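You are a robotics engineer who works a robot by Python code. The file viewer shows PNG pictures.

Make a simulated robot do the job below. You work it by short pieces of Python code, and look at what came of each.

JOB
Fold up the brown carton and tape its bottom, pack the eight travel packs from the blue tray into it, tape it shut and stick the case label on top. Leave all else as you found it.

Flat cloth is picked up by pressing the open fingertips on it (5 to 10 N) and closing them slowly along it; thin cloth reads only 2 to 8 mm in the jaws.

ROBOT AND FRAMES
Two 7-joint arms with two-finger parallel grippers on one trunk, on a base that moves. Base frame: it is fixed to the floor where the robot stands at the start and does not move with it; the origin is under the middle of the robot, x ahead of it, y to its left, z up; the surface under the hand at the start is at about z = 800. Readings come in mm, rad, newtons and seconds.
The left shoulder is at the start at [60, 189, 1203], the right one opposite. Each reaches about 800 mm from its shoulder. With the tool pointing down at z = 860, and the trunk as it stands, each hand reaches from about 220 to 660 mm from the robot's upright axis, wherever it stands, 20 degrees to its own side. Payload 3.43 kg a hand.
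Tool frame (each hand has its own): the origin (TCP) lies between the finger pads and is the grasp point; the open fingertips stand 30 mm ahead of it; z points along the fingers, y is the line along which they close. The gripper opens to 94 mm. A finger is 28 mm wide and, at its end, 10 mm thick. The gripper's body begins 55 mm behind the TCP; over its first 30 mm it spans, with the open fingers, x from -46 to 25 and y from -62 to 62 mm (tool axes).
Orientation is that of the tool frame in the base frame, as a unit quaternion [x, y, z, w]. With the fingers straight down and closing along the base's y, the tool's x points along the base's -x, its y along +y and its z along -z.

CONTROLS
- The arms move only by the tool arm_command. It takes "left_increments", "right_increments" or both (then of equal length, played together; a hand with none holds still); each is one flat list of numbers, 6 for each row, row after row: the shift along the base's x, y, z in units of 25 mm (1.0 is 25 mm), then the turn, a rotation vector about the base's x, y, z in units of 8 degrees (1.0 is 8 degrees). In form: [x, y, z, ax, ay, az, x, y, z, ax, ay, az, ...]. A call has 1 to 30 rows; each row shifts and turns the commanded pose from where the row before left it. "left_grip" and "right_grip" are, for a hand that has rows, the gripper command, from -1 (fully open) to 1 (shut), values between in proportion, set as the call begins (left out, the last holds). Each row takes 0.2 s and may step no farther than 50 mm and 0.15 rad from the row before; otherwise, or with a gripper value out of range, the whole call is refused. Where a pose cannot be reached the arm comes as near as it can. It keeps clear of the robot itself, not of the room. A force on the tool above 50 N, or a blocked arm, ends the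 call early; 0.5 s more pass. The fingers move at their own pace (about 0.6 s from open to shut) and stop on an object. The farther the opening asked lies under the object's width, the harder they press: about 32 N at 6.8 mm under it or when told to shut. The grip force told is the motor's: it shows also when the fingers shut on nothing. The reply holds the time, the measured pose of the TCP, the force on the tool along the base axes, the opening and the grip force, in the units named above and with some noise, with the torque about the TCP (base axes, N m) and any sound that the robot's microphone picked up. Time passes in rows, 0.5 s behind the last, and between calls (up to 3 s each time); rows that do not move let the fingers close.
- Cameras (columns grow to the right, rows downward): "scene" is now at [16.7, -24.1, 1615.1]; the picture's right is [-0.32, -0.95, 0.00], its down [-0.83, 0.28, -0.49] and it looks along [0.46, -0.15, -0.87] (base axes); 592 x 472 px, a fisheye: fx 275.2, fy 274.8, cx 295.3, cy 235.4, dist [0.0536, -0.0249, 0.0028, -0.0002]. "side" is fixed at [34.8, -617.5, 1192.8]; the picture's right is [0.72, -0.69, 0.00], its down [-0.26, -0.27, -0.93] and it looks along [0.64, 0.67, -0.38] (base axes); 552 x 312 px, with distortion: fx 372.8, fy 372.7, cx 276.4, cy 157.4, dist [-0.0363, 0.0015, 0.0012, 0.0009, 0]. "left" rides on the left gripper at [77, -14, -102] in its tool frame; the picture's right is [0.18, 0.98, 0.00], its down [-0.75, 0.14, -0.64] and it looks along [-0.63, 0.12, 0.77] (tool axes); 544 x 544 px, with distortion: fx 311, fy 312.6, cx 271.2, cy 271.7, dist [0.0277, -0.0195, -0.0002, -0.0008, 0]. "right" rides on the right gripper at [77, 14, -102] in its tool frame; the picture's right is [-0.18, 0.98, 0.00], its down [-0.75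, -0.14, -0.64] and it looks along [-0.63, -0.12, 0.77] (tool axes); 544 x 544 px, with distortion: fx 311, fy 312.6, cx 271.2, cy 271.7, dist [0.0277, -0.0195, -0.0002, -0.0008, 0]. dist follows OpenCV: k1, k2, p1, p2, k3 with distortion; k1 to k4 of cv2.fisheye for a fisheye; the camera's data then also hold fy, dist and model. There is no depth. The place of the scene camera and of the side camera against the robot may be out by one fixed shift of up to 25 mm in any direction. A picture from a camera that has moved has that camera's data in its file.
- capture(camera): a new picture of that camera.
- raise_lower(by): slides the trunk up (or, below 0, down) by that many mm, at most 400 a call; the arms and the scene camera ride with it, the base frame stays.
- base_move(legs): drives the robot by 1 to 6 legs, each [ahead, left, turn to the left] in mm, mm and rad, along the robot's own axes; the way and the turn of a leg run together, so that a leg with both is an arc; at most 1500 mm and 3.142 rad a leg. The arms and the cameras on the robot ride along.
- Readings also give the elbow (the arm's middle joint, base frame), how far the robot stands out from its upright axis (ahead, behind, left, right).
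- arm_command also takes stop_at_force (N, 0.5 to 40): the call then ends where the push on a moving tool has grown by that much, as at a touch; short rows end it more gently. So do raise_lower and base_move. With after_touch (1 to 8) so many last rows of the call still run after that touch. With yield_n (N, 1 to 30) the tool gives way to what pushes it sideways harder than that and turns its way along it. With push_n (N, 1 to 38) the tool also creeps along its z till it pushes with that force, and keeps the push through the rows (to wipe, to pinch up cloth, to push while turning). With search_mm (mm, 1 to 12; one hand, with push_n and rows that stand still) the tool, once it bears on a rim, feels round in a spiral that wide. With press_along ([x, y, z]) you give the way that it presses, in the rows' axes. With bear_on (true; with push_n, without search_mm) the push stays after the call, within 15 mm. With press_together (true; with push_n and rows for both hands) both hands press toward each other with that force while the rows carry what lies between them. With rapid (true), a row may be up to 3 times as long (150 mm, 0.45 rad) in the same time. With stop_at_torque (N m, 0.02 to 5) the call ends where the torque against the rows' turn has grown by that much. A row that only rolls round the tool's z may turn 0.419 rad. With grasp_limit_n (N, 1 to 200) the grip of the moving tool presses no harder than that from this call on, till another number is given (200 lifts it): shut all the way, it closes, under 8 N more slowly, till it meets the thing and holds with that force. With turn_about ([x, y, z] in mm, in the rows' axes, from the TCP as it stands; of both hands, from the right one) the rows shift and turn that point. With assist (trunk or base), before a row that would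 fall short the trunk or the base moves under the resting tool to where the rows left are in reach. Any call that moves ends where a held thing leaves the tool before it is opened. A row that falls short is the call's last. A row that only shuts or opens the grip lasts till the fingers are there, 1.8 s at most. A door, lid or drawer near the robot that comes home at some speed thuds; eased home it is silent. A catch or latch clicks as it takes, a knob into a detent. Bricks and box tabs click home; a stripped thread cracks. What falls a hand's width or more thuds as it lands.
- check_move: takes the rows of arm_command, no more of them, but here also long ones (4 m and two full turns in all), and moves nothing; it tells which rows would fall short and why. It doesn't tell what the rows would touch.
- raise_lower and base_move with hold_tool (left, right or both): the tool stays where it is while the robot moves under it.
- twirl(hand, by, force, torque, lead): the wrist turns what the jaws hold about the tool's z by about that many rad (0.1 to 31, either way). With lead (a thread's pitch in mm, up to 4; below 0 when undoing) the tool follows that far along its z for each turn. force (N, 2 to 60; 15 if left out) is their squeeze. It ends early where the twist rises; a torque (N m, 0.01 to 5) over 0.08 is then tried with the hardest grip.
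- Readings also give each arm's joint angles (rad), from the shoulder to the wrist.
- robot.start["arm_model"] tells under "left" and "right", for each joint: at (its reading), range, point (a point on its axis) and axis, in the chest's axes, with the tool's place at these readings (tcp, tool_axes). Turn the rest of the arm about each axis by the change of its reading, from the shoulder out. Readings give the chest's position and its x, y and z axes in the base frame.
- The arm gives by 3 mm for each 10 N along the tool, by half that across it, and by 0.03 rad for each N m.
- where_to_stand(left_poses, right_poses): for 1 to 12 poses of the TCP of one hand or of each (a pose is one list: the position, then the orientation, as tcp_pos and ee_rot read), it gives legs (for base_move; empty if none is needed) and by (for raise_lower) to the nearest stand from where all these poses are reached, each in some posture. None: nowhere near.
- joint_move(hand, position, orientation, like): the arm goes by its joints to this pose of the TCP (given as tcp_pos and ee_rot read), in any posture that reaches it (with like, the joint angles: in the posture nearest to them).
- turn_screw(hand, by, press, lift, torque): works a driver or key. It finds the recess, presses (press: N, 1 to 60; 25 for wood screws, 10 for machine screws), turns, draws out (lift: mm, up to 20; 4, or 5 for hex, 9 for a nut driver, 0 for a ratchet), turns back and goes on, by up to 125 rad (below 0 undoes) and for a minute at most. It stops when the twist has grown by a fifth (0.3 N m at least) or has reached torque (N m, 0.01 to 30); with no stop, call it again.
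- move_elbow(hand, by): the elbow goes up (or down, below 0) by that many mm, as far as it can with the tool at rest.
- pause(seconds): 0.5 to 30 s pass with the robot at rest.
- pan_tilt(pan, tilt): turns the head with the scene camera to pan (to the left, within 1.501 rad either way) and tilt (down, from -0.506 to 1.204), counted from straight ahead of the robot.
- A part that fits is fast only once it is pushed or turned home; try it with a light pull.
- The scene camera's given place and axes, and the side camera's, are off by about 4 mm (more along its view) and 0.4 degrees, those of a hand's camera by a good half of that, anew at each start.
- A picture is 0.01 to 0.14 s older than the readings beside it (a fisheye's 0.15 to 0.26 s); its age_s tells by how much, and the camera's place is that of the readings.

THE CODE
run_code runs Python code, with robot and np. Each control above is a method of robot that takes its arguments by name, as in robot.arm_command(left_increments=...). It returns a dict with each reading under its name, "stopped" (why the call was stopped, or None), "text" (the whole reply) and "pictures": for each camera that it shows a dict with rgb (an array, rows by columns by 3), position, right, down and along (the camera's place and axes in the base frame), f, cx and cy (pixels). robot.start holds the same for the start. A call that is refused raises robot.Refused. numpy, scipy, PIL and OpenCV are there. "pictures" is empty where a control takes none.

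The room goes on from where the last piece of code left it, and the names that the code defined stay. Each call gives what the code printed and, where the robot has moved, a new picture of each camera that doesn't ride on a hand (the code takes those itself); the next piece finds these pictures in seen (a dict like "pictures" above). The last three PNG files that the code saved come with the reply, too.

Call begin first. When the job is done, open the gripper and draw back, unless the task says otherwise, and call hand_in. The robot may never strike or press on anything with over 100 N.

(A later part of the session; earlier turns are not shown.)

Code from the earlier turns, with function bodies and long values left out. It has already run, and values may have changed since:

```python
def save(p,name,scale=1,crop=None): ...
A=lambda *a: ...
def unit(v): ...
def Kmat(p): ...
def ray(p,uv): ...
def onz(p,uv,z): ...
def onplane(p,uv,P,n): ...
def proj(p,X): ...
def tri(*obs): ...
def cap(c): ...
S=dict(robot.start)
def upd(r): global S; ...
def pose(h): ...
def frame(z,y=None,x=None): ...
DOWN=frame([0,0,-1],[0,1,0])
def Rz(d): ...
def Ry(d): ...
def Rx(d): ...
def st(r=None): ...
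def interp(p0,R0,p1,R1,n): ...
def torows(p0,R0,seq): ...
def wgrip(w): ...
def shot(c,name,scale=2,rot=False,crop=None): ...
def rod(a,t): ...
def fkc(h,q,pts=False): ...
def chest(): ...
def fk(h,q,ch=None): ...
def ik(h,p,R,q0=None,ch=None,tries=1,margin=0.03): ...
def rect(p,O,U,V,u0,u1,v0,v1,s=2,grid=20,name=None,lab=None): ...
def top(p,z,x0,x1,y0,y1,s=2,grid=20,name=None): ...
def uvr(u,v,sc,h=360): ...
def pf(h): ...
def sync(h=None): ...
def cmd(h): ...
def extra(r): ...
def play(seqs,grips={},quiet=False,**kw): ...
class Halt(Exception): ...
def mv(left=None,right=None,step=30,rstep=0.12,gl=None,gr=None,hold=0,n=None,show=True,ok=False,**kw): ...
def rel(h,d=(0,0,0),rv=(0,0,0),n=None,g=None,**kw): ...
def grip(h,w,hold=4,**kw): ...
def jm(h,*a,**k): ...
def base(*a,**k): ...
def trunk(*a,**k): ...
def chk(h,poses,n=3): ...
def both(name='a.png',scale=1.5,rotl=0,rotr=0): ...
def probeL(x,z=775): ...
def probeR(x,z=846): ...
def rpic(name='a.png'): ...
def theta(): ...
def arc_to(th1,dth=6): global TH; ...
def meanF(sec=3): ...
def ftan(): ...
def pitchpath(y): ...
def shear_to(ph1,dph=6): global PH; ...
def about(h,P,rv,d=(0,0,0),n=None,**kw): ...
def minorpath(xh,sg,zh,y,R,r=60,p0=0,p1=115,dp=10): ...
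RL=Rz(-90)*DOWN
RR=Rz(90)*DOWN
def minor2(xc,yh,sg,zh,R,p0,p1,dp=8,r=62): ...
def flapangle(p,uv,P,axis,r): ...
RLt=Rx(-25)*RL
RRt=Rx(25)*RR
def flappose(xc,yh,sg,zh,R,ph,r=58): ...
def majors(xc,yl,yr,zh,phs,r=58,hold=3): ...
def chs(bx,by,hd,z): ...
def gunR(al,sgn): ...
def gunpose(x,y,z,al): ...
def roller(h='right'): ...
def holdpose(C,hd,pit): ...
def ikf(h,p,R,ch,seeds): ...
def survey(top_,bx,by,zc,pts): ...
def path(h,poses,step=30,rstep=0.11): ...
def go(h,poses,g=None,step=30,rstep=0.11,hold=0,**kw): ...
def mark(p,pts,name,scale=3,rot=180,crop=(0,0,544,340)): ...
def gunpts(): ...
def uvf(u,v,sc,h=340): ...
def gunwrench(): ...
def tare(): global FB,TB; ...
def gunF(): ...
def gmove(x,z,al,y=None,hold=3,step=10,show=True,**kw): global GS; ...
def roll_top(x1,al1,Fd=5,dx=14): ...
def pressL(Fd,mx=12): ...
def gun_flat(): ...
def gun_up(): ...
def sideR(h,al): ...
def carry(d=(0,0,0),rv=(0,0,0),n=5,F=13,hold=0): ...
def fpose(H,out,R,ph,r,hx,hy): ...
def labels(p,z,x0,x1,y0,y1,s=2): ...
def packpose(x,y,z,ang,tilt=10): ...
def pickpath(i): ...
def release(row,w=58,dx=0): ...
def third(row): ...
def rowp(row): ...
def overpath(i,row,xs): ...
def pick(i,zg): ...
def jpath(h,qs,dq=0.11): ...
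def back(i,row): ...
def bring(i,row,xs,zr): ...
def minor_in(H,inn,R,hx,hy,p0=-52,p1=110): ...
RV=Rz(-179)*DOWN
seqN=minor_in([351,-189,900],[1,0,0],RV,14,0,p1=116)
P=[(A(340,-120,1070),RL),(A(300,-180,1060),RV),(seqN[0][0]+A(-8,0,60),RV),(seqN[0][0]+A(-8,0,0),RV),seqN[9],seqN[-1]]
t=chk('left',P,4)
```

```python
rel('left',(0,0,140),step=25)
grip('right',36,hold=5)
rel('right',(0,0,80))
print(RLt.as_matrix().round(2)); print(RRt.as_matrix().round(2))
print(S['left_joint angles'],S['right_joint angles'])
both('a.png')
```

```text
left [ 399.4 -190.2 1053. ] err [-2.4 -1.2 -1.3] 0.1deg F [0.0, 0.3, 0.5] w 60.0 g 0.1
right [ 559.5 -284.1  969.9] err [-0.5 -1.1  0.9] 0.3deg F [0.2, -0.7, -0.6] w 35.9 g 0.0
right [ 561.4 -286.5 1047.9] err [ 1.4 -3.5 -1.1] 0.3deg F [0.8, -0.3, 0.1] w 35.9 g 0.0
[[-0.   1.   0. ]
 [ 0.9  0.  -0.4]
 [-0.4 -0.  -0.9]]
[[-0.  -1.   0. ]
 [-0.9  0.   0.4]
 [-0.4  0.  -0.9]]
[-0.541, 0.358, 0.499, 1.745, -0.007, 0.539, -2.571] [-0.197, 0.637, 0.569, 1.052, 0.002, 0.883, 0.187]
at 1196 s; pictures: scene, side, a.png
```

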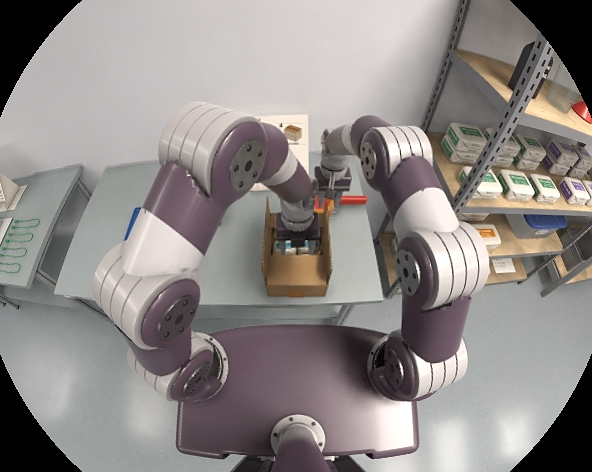

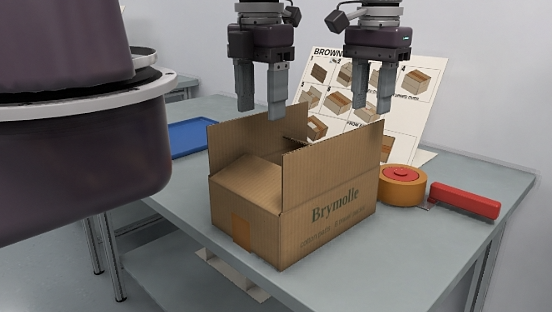

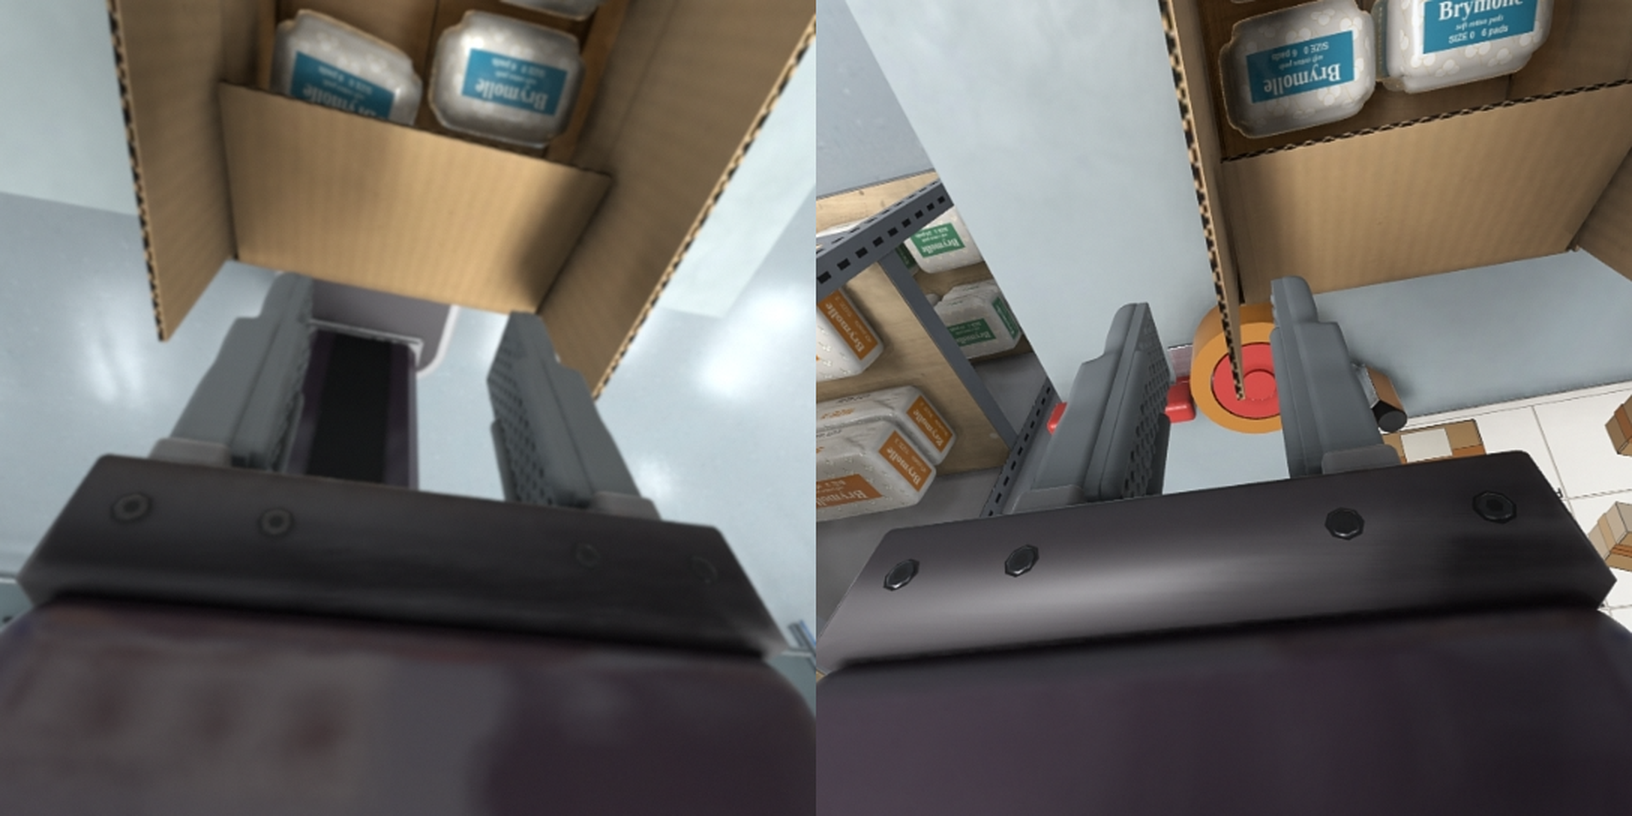

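```python
pl,_=flappose(482,-98.5,-1,902,RLt,-12); pr,_=flappose(482,-280.5,1,902,RRt,-12)
print(pl,pr)
go('left',[(A(430,-120,1070),Rz(-135)*DOWN),(A(470,-60,1070),RL),(pl+A(0,0,85),RLt)],g=wgrip(94))
go('right',[(A(530,-320,1070),Rz(45)*DOWN),(A(490,-330,1070),RR),(pr+A(0,0,85),RRt)],g=wgrip(94))
a,b=both('a.png')
top(a,993,320,660,-320,-60,2.5,20,'b.png'); top(b,993,320,660,-320,-60,2.5,20,'c.png')
```

```text
[482.  -58.5 982.7] [ 482.  -320.5  982.7]
left [ 481.6  -59.4 1065.3] F [ 0.7 -0.3 -0.2] T [-0.02, 0.0, 0.0] w 93.9 
  q [0.075, 0.422, 0.525, 1.595, 0.663, 0.747, -2.169]
right [ 483.4 -320.3 1067. ] F [ 0.9 -0.5 -0.1] T [0.03, 0.03, -0.01] w 94.1 
  q [0.065, 0.295, 0.789, 1.377, 0.621, 0.812, -2.108]
at 1205 s; pictures: scene, side, a.png, b.png, c.png
```

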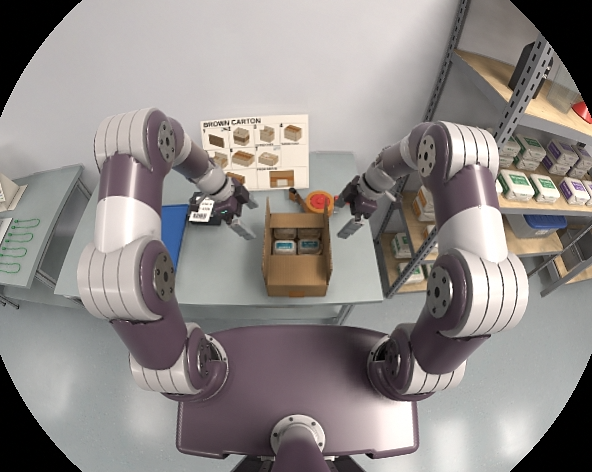

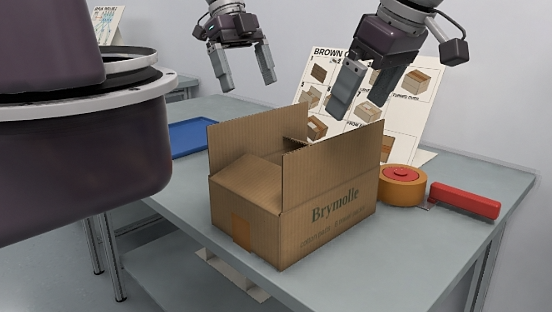

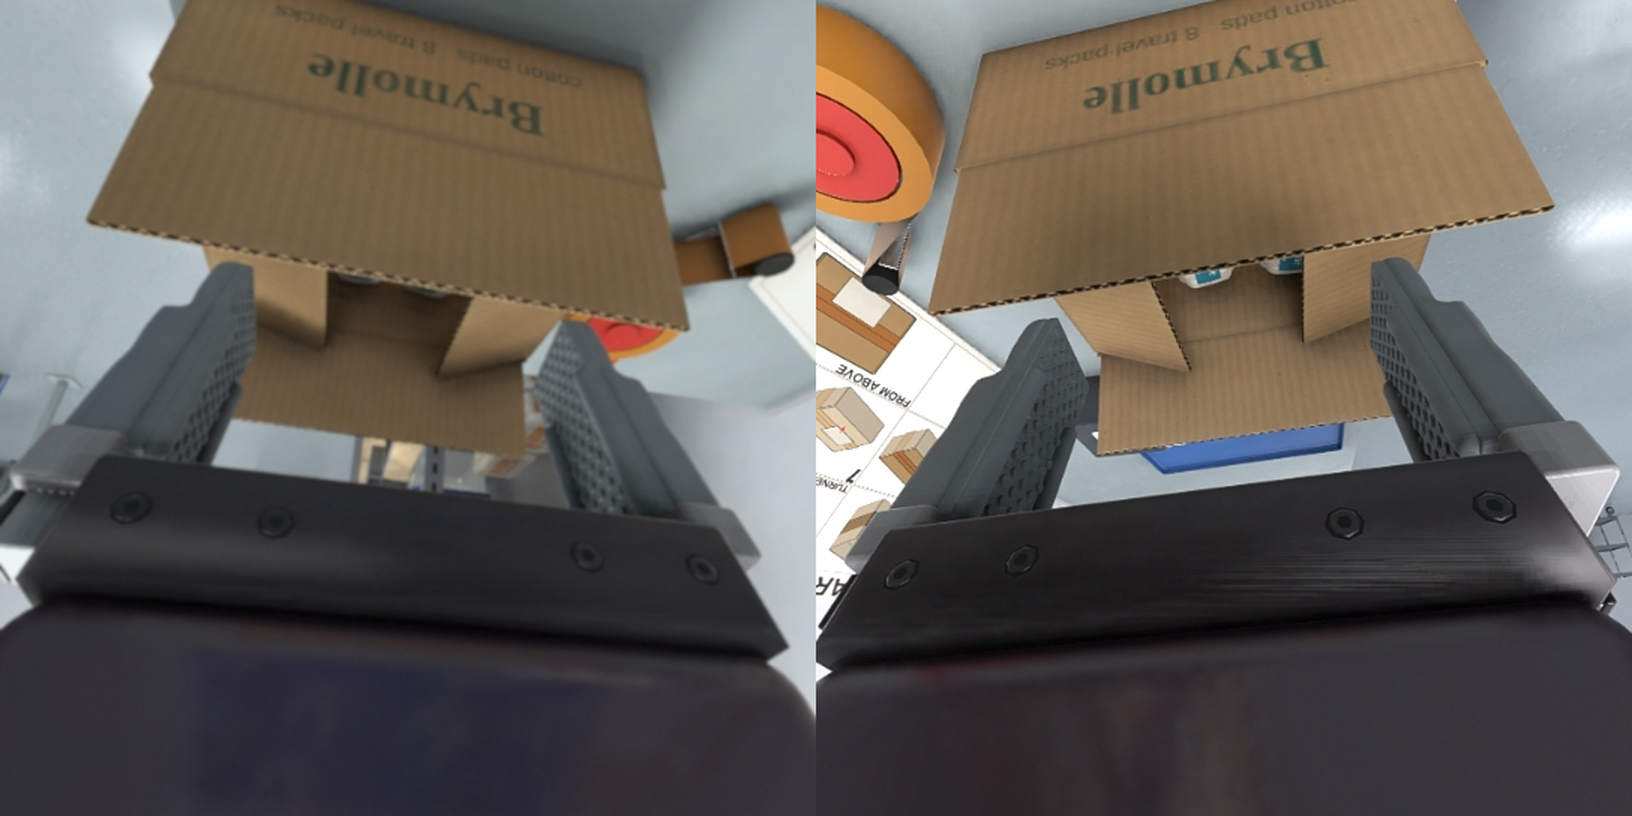

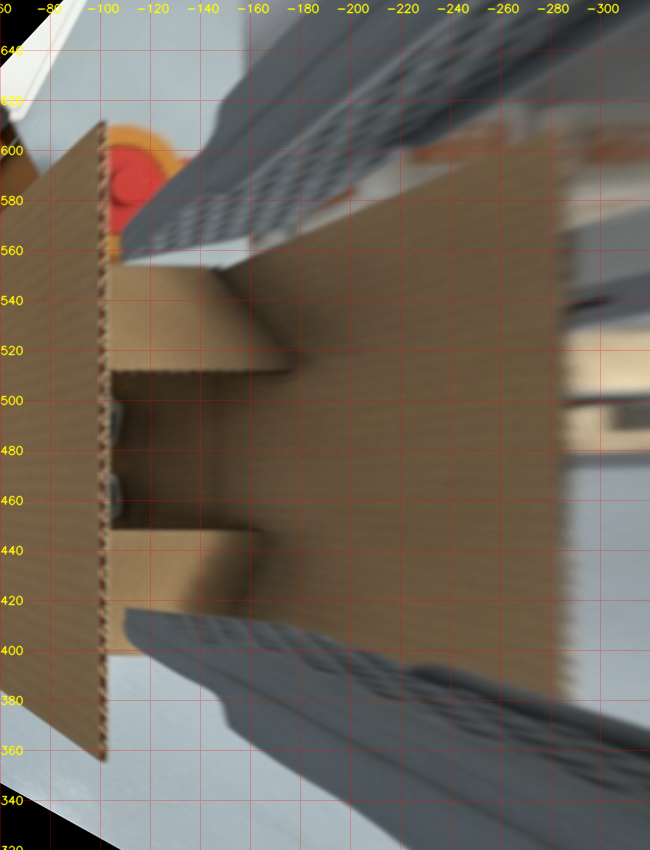

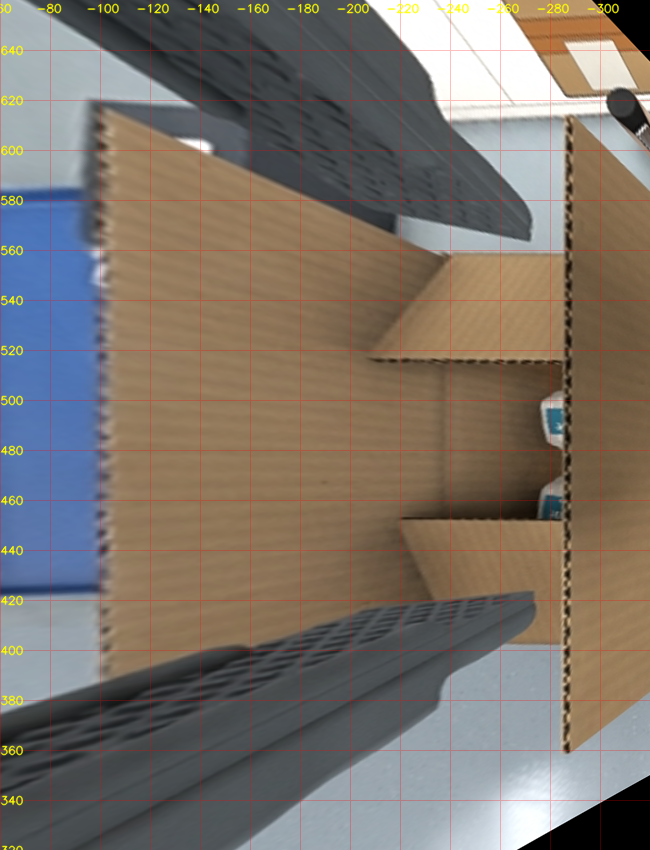

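```python
XC,YL,YR,ZH=485,-102.5,-284.5,902
pl,_=flappose(XC,YL,-1,ZH,RLt,-12); pr,_=flappose(XC,YR,1,ZH,RRt,-12)
mv(left=(pl,RLt),right=(pr,RRt),step=20)
majors(XC,YL,YR,ZH,list(range(-4,45,8)))
both('a.png')
```

```text
left [482.3 -62.4 980.3] err [-2.7  0.1 -2.4] 0.2deg F [-0.2, 1.4, -0.4] w 93.9 g 0.0
right [ 485.9 -323.1  984.7] err [0.9 1.4 2. ] 0.3deg F [-0.4, 0.0, 0.5] w 94.1 g 0.1
  > stops so far: 1, the hardest at 56 N | stopped in row 5 (left hand): the force on the tool passed its limit at 56 N (the readings are from after the stop); the commanded pose is now the measured one
44 left [486.5 -82.  990. ] F [0.4 5.8 0.7] T [0.12, -0.02, -0.04] w 93.9 stopped in row 5 (left hand): the force on the tool passed its limit at 56 N (the readings are from after the stop); the commanded pose is now the measured one
right [ 487.2 -305.5  991.2] F [-0.9 -4.9 -0.5] T [-0.09, 0.01, 0.01] w 94.1 stopped in row 5 (left hand): the force on the tool passed its limit at 56 N (the readings are from after the stop); the commanded pose is now the measured one
at 1208 s; hardest force stop 56 N; pictures: scene, side, a.png
```

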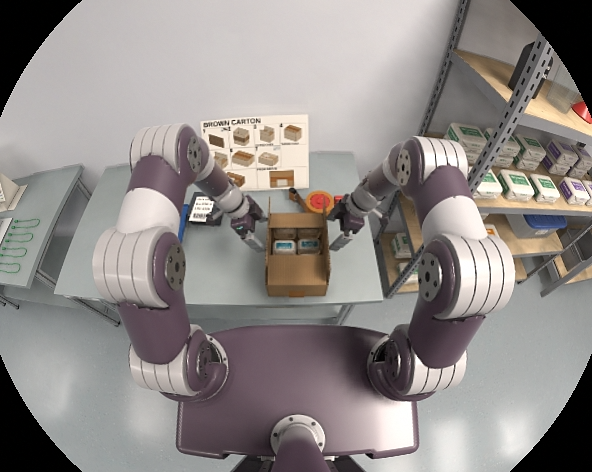

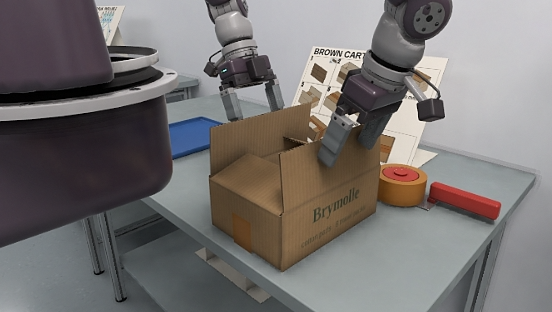

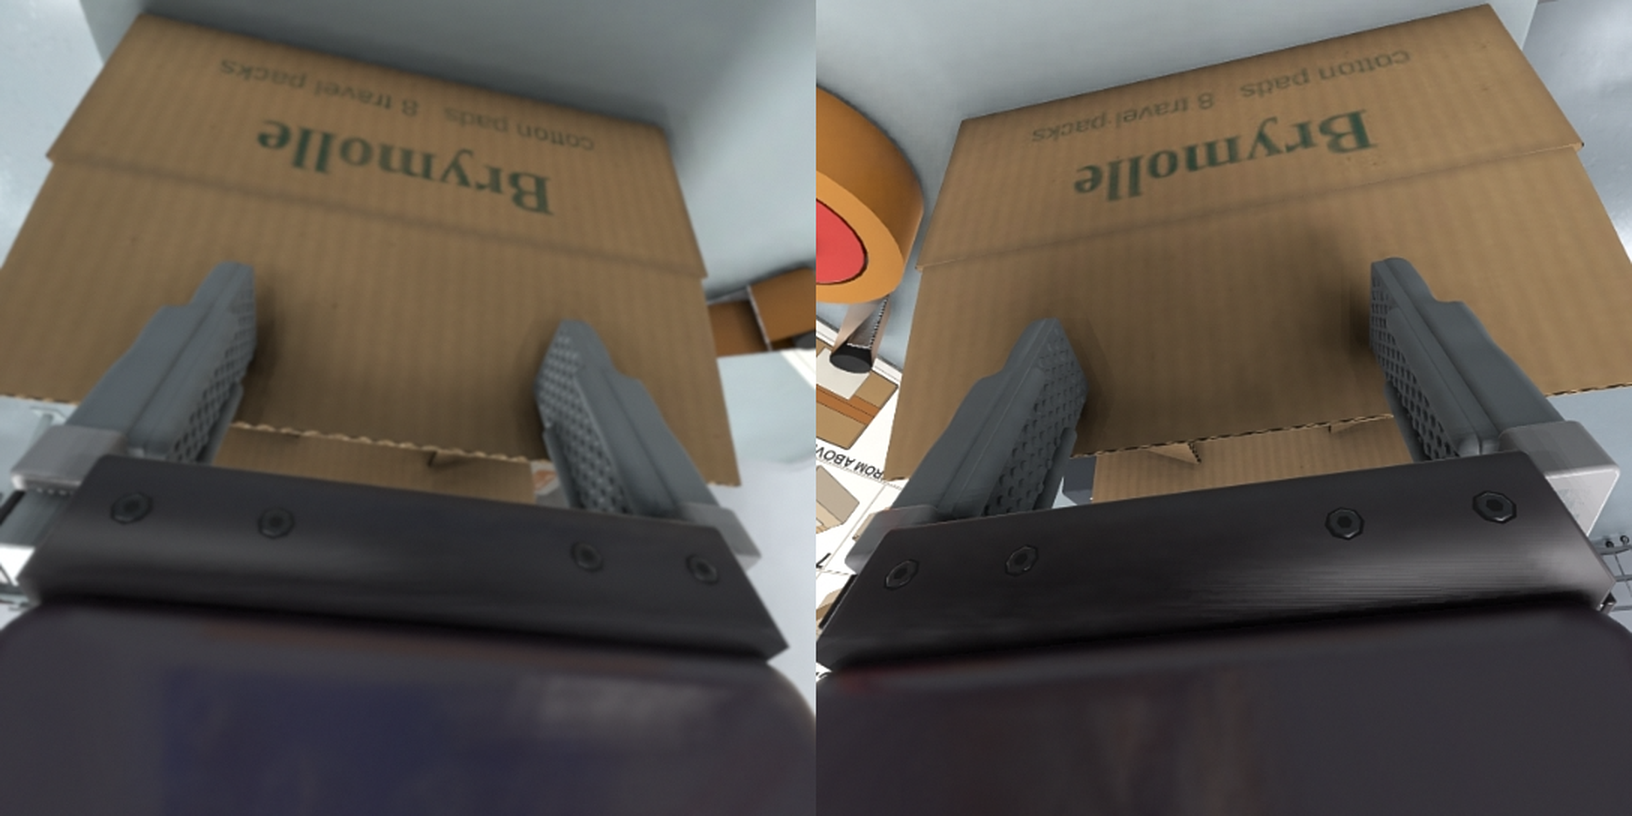

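```python
sync()
pl,_=flappose(XC,YL,-1,ZH,RLt,-12); pr,_=flappose(XC,YR,1,ZH,RRt,-12)
mv(left=(pl,RLt),right=(pr,RRt),step=15)
mv(left=(pl+A(0,0,85),RLt),right=(pr+A(0,0,85),RRt),step=25)
a,b=both('a.png')
rect(b,[0,-107,0],[1,0,0],[0,0,1],320,660,840,1020,3,20,'b.png',(1,1))
rect(a,[0,-280,0],[1,0,0],[0,0,1],320,660,840,1020,3,20,'c.png',(1,1))
```

```text
> stops so far: 1, the hardest at 56 N
left [484.5 -61.1 982.4] err [-0.5  1.4 -0.3] 0.9deg F [0.1, -0.3, 0.0] w 93.9 g 0.0
right [ 484.9 -321.9  983.9] err [-0.1  2.6  1.2] 0.6deg F [-0.8, 0.8, 0.5] w 94.1 g 0.1
  > stops so far: 1, the hardest at 56 N
left [ 485.6  -63.6 1069.1] err [ 0.6 -1.1  1.4] 0.7deg F [0.6, -1.2, -0.1] w 93.9 g 0.1
right [ 483.5 -322.4 1067.6] err [-1.5  2.1 -0.1] 0.5deg F [0.3, -0.3, -0.8] w 94.1 g 0.0
at 1210 s; pictures: scene, side, a.png, b.png, c.png
```

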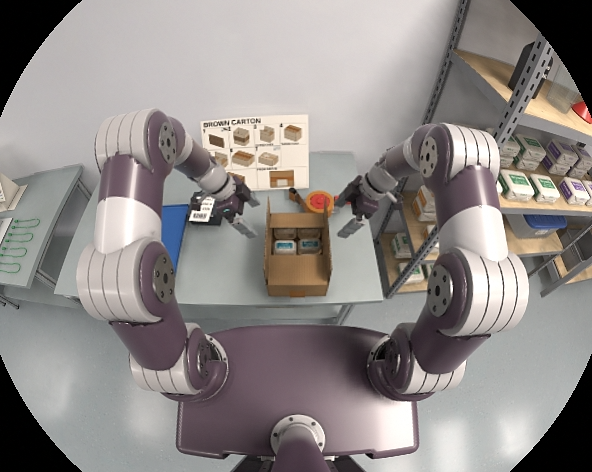

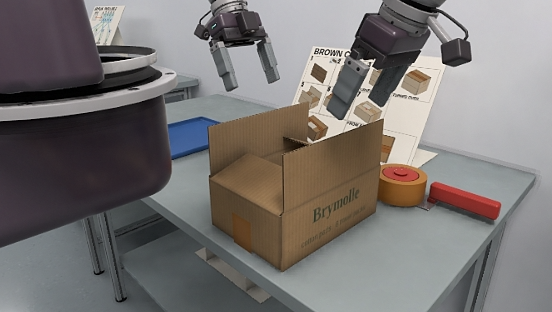

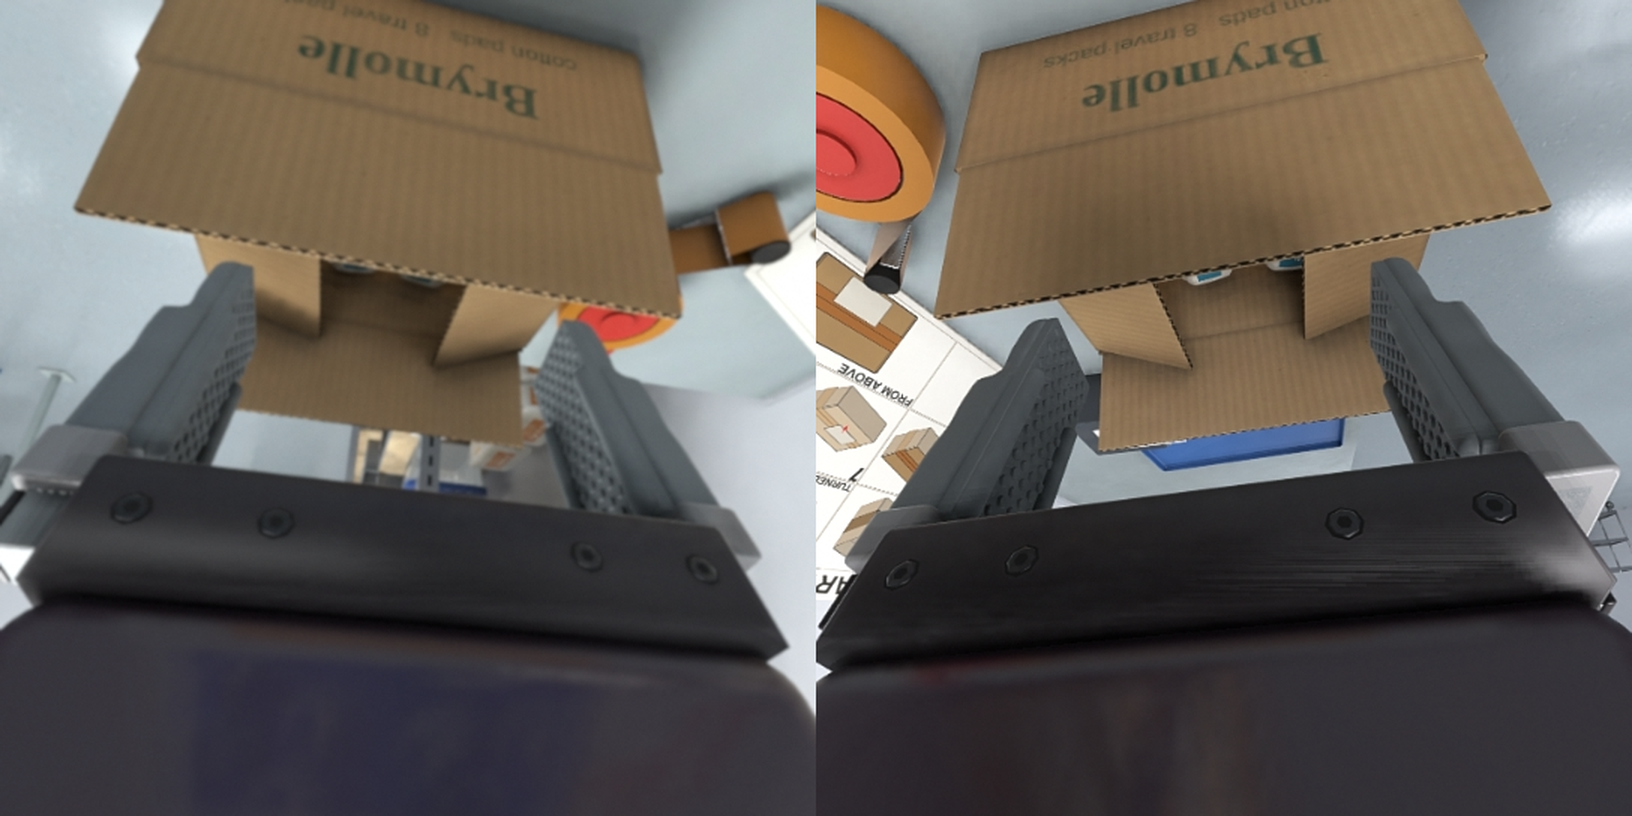

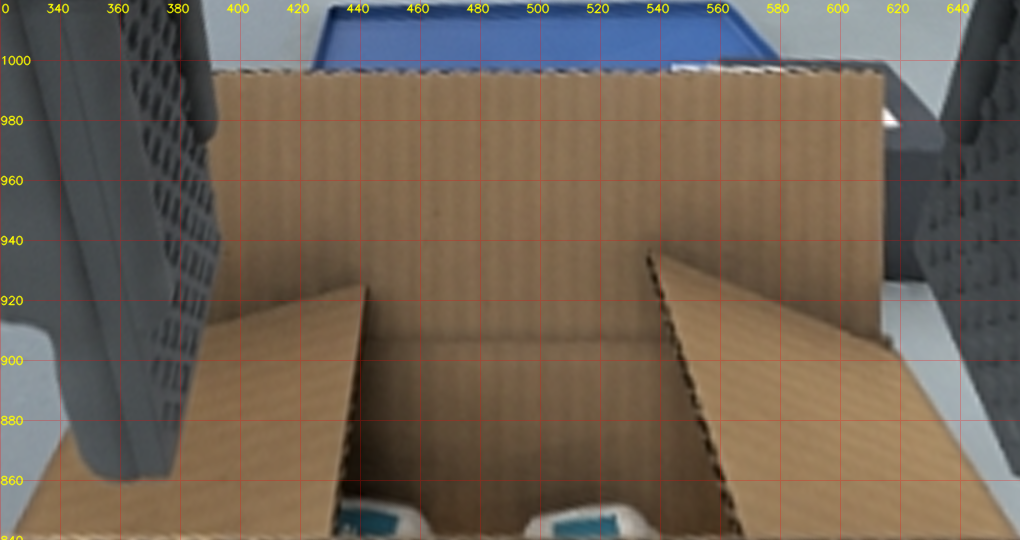

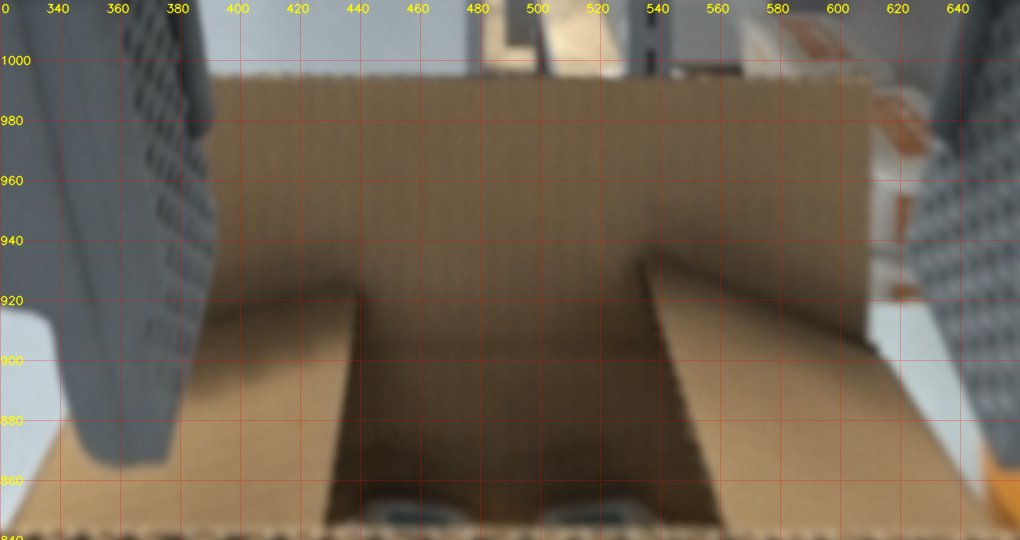

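```python
go('left',[(A(488,-110,1075),RL),(A(488,-152,1060),RL),(A(488,-152,975),RL)])
mv(left=(A(488,-152,927),RL),step=8,stop_at_force=14,hold=2)
a,b=both('a.png')
```

```text
> stops so far: 1, the hardest at 56 N
left [ 485.8 -152.5  975.2] F [ 0.  -0.2  0. ] T [-0.01, -0.02, -0.01] w 93.9 
  q [-0.349, 0.695, 0.489, 1.431, 0.024, 0.527, -1.237]
  > stops so far: 1, the hardest at 56 N
left [ 486.8 -153.3  927.4] err [-1.2 -1.3  0.4] 0.5deg F [0.6, 1.4, 2.3] w 93.9 g 0.0
at 1215 s; pictures: scene, side, a.png
```

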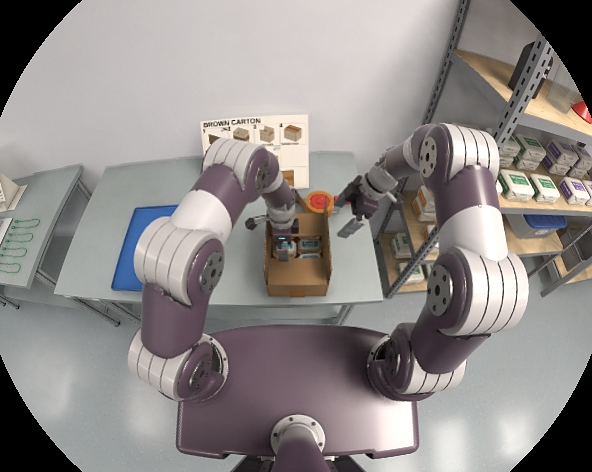

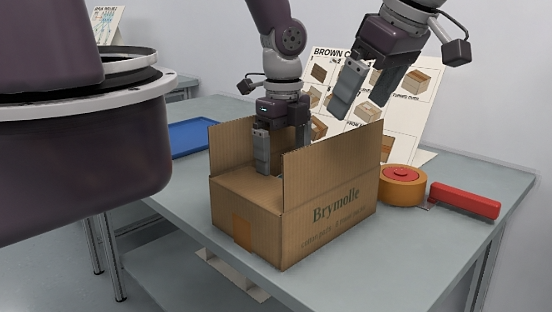

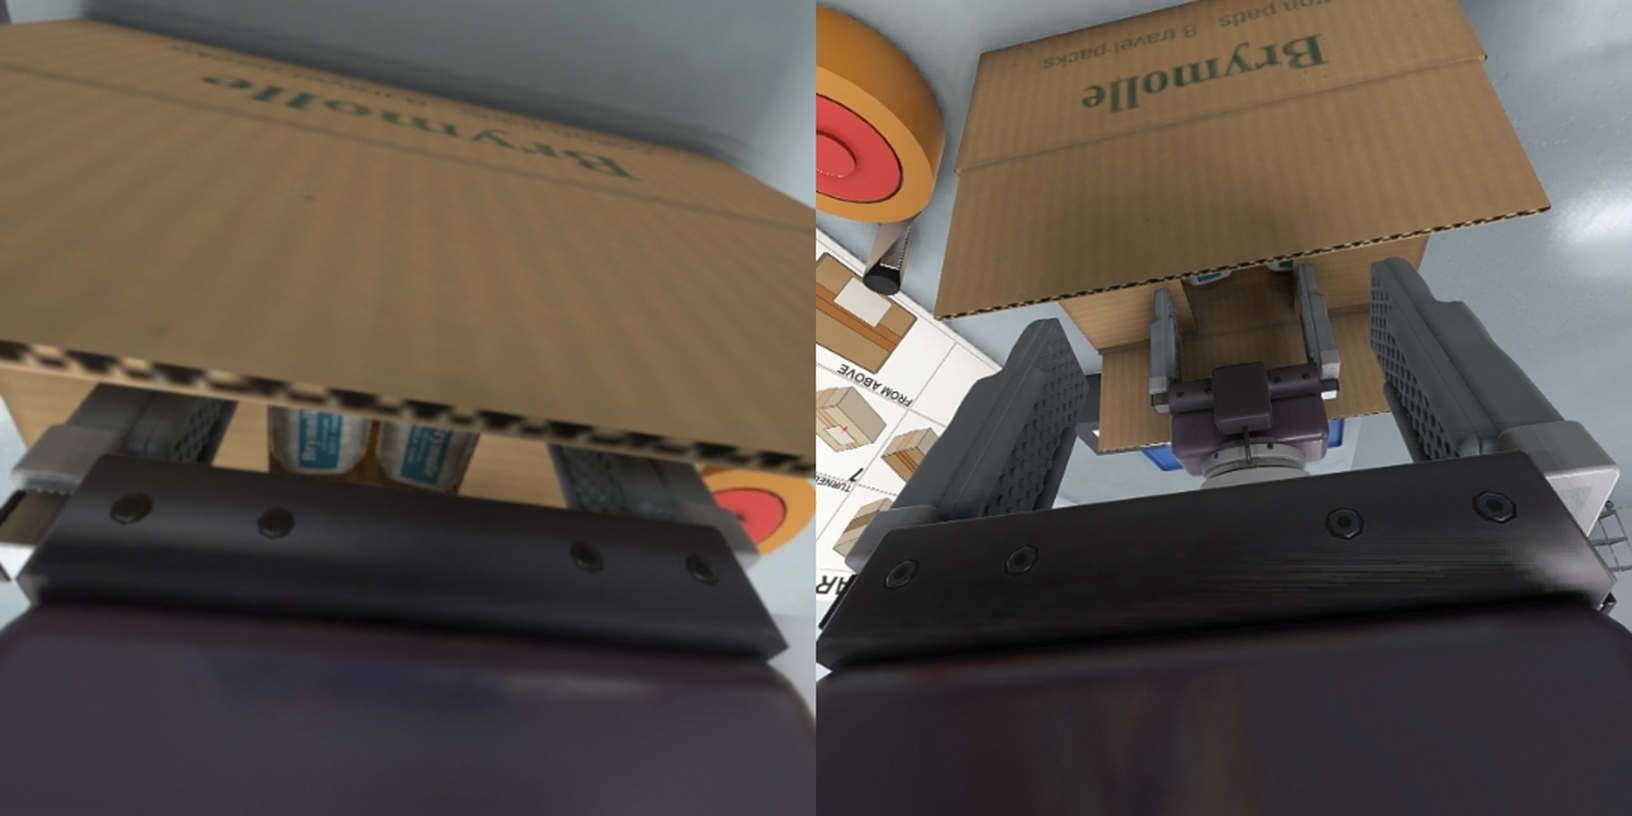

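```python
rel('left',(0,0,-5),hold=2)
pr,_=flappose(XC,YR,1,ZH+2,RRt,-10,70)
mv(right=(pr,RRt),step=25)
sr=[flappose(XC,YR,1,ZH+2,RRt,p,70) for p in range(-4,25,4)]
r=play({'right':sr+[sr[-1]]*2},stop_at_force=12); pf('left'); pf('right')
a,b=both('a.png')
```

```text
> stops so far: 1, the hardest at 56 N
left [ 488.4 -152.3  923.7] err [ 0.4 -0.3  1.7] 0.6deg F [-0.1, 1.5, 2.8] w 93.9 g 0.1
  > stops so far: 1, the hardest at 56 N
right [ 483.2 -324.   997.8] err [-1.8  0.6  0.4] 0.5deg F [0.1, -0.6, 0.6] w 94.1 g 0.0
  > stops so far: 1, the hardest at 56 N
left [ 488.4 -152.6  923.5] F [0.8 2.7 3. ] T [0.09, -0.03, 0.0] w 93.8 
right [ 486.  -278.8 1002.3] F [-0.1 -5.   0.5] T [-0.09, 0.06, -0.04] w 94.1
at 1220 s; pictures: scene, side, a.png
```

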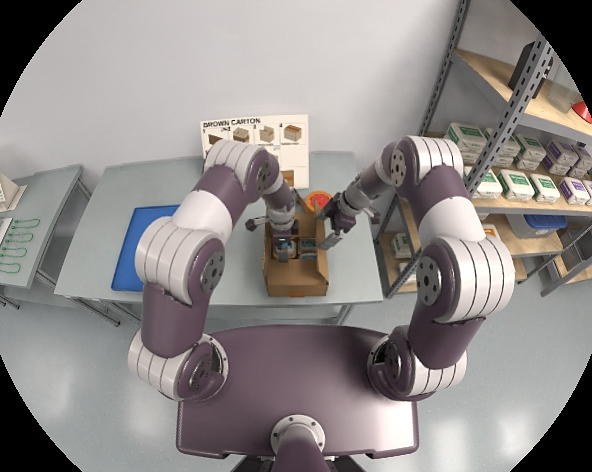

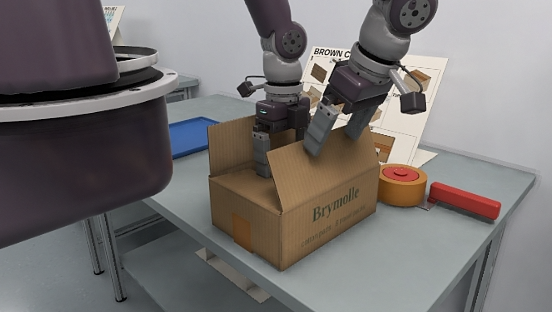

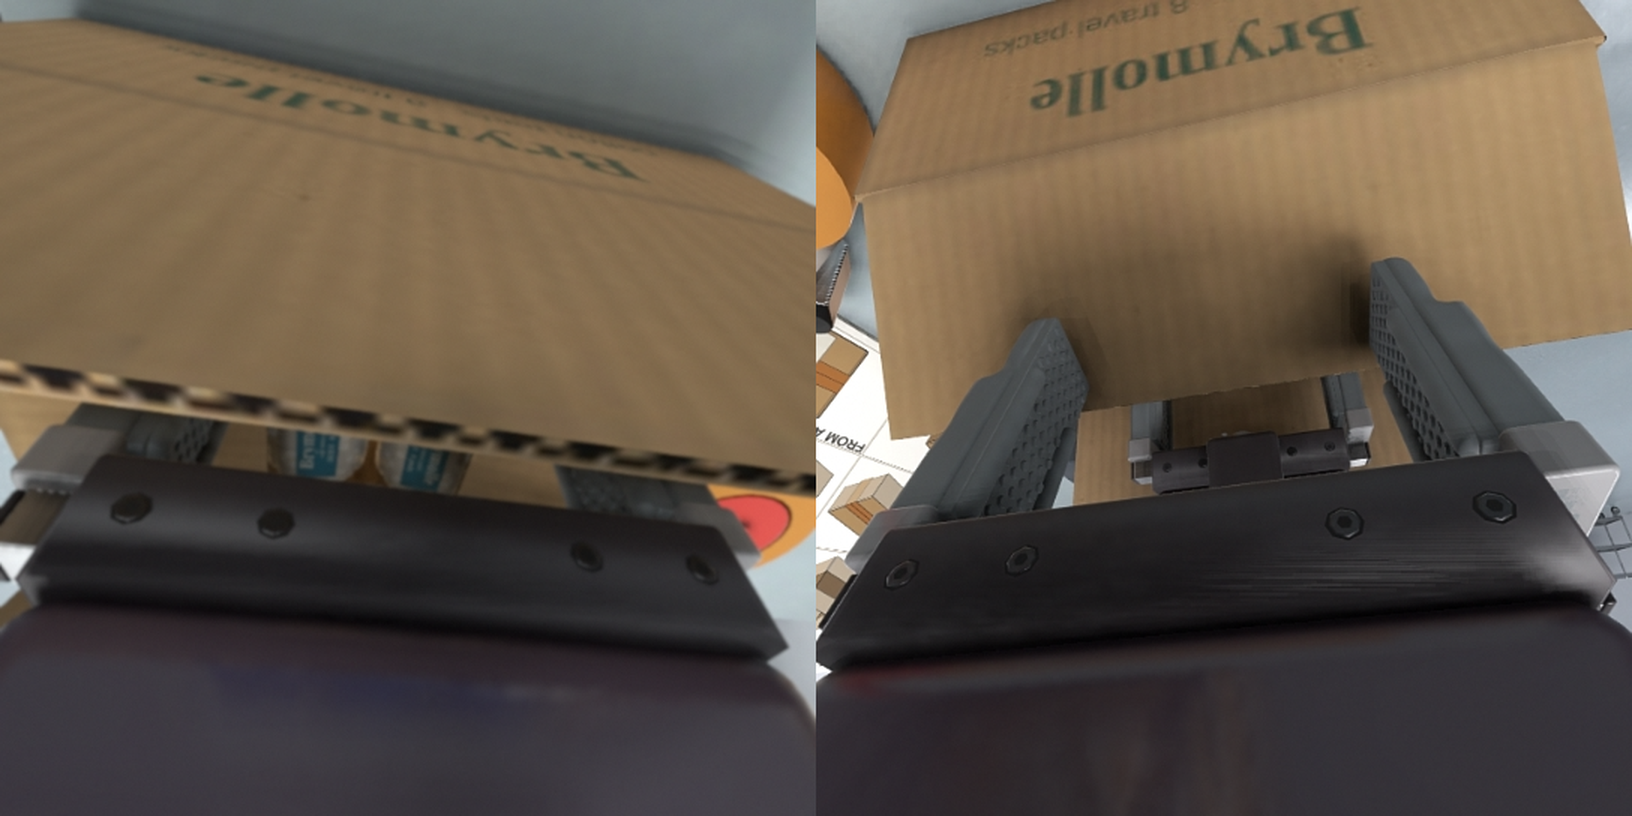

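```python
sr=[flappose(XC,YR,1,ZH+2,RRt,p,70-12*(p-24)/60) for p in range(28,85,4)]
r=play({'right':sr+[sr[-1]]*2},stop_at_force=14); pf('left'); pf('right')
for p in (87,90,92):
    sr=[flappose(XC,YR,1,ZH+2,RRt,p,58)]
    r=play({'right':sr*3}); pf('right')
    if S['right_contact_force'][2]>10: break
a,b=both('a.png')
```

```text
> stops so far: 1, the hardest at 56 N
left [ 488.1 -152.6  923.6] F [-0.1 -0.6  2.9] T [0.01, -0.03, -0.01] w 93.8 
right [ 485.8 -234.5  947.8] F [-0.2  2.7  7.4] T [0.11, -0.01, -0.02] w 94.0 
  > stops so far: 1, the hardest at 56 N
right [ 486.3 -237.2  945.5] F [1.2 3.5 6.5] T [0.1, 0.03, -0.02] w 94.1 
  > stops so far: 1, the hardest at 56 N
right [ 485.1 -235.4  943.2] F [1.1 3.  7.1] T [0.11, 0.03, 0.01] w 94.1 
  > stops so far: 1, the hardest at 56 N
right [ 484.5 -235.8  941.2] F [0.5 2.5 6.8] T [0.1, 0.01, -0.07] w 94.1
at 1226 s; pictures: scene, side, a.png
```

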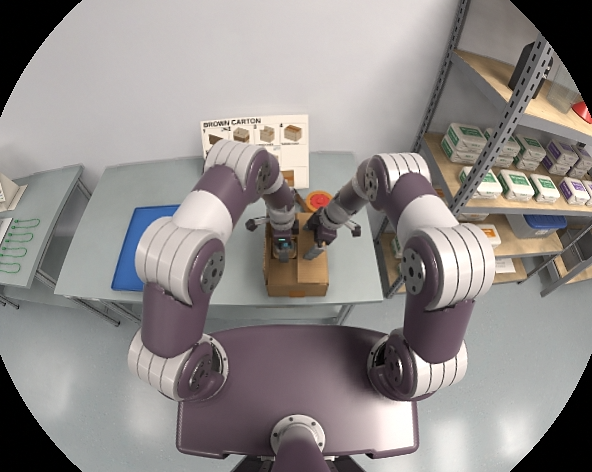

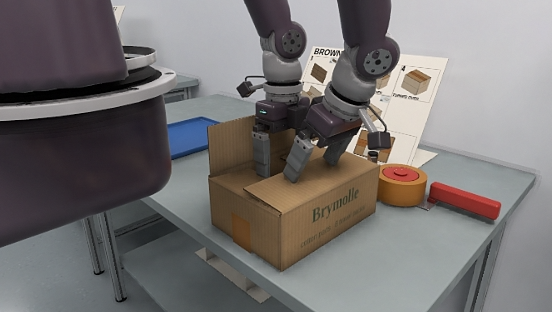

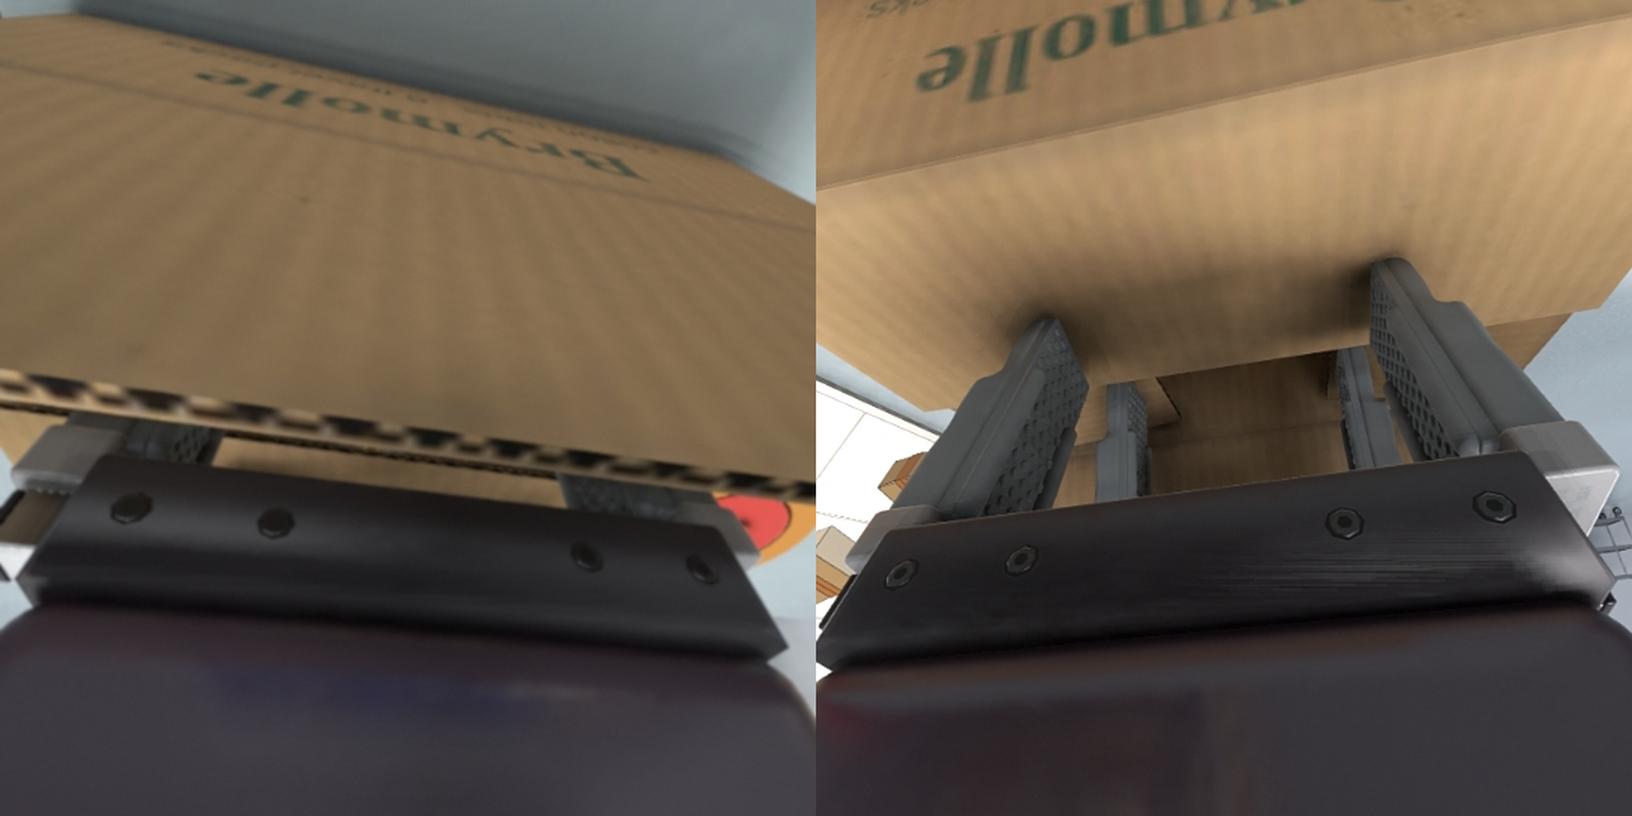

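```python
for p in (94,96,98,100):
    sr=[flappose(XC,YR,1,ZH+2,RRt,p,58)]
    r=play({'right':sr*3}); pf('right')
    if S['right_contact_force'][2]>10: break
PR_END=p
rel('left',(0,0,125),step=20); pf('right')
pl,_=flappose(XC,YL,-1,ZH+2,RLt,-12,66)
go('left',[(pl+A(0,0,75),RLt),(pl,RLt)],step=25)
sl=[flappose(XC,YL,-1,ZH+2,RLt,p,66) for p in range(-4,29,4)]
r=play({'left':sl+[sl[-1]]*2},stop_at_force=12); pf('left'); pf('right')
a,b=both('a.png')
```

```text
> stops so far: 1, the hardest at 56 N
right [ 485.  -236.   941.2] F [0.5 2.4 6.1] T [0.11, 0.05, -0.04] w 94.1 
  > stops so far: 1, the hardest at 56 N
right [ 485.9 -235.2  938.5] F [-1.6  2.8  5.3] T [0.09, 0.05, -0.06] w 94.1 
  > stops so far: 1, the hardest at 56 N
right [ 485.4 -234.8  937. ] F [0.8 0.3 6.5] T [0.02, 0.07, 0.02] w 94.1 
  > stops so far: 1, the hardest at 56 N
right [ 485.4 -234.8  936.9] F [-1.   1.1 11. ] T [0.02, 0.1, -0.04] w 94.1 
  > stops so far: 1, the hardest at 56 N
left [ 488.4 -153.4 1047.8] err [ 0.4 -1.4  0.8] 0.7deg F [0.6, 0.6, 0.5] w 93.9 g 0.0
right [ 485.4 -234.8  937.2] F [ 0.   0.  11.8] T [0.01, 0.12, 0.0] w 94.1 
  > stops so far: 1, the hardest at 56 N
left [484.2 -62.7 993. ] F [ 0.2 -0.2  0. ] T [-0.02, -0.02, -0.01] w 93.9 
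  q [0.075, 0.571, 0.648, 1.456, 0.785, 0.658, -2.314]
  > stops so far: 1, the hardest at 56 N
left [ 484.3 -110.2  994.1] F [-1.9  7.1  1.1] T [0.16, 0.04, -0.13] w 93.9 
right [ 485.4 -234.7  937.2] F [-1.7 -2.5 11.3] T [-0.09, 0.1, 0.03] w 94.1
at 1235 s; pictures: scene, side, a.png
```

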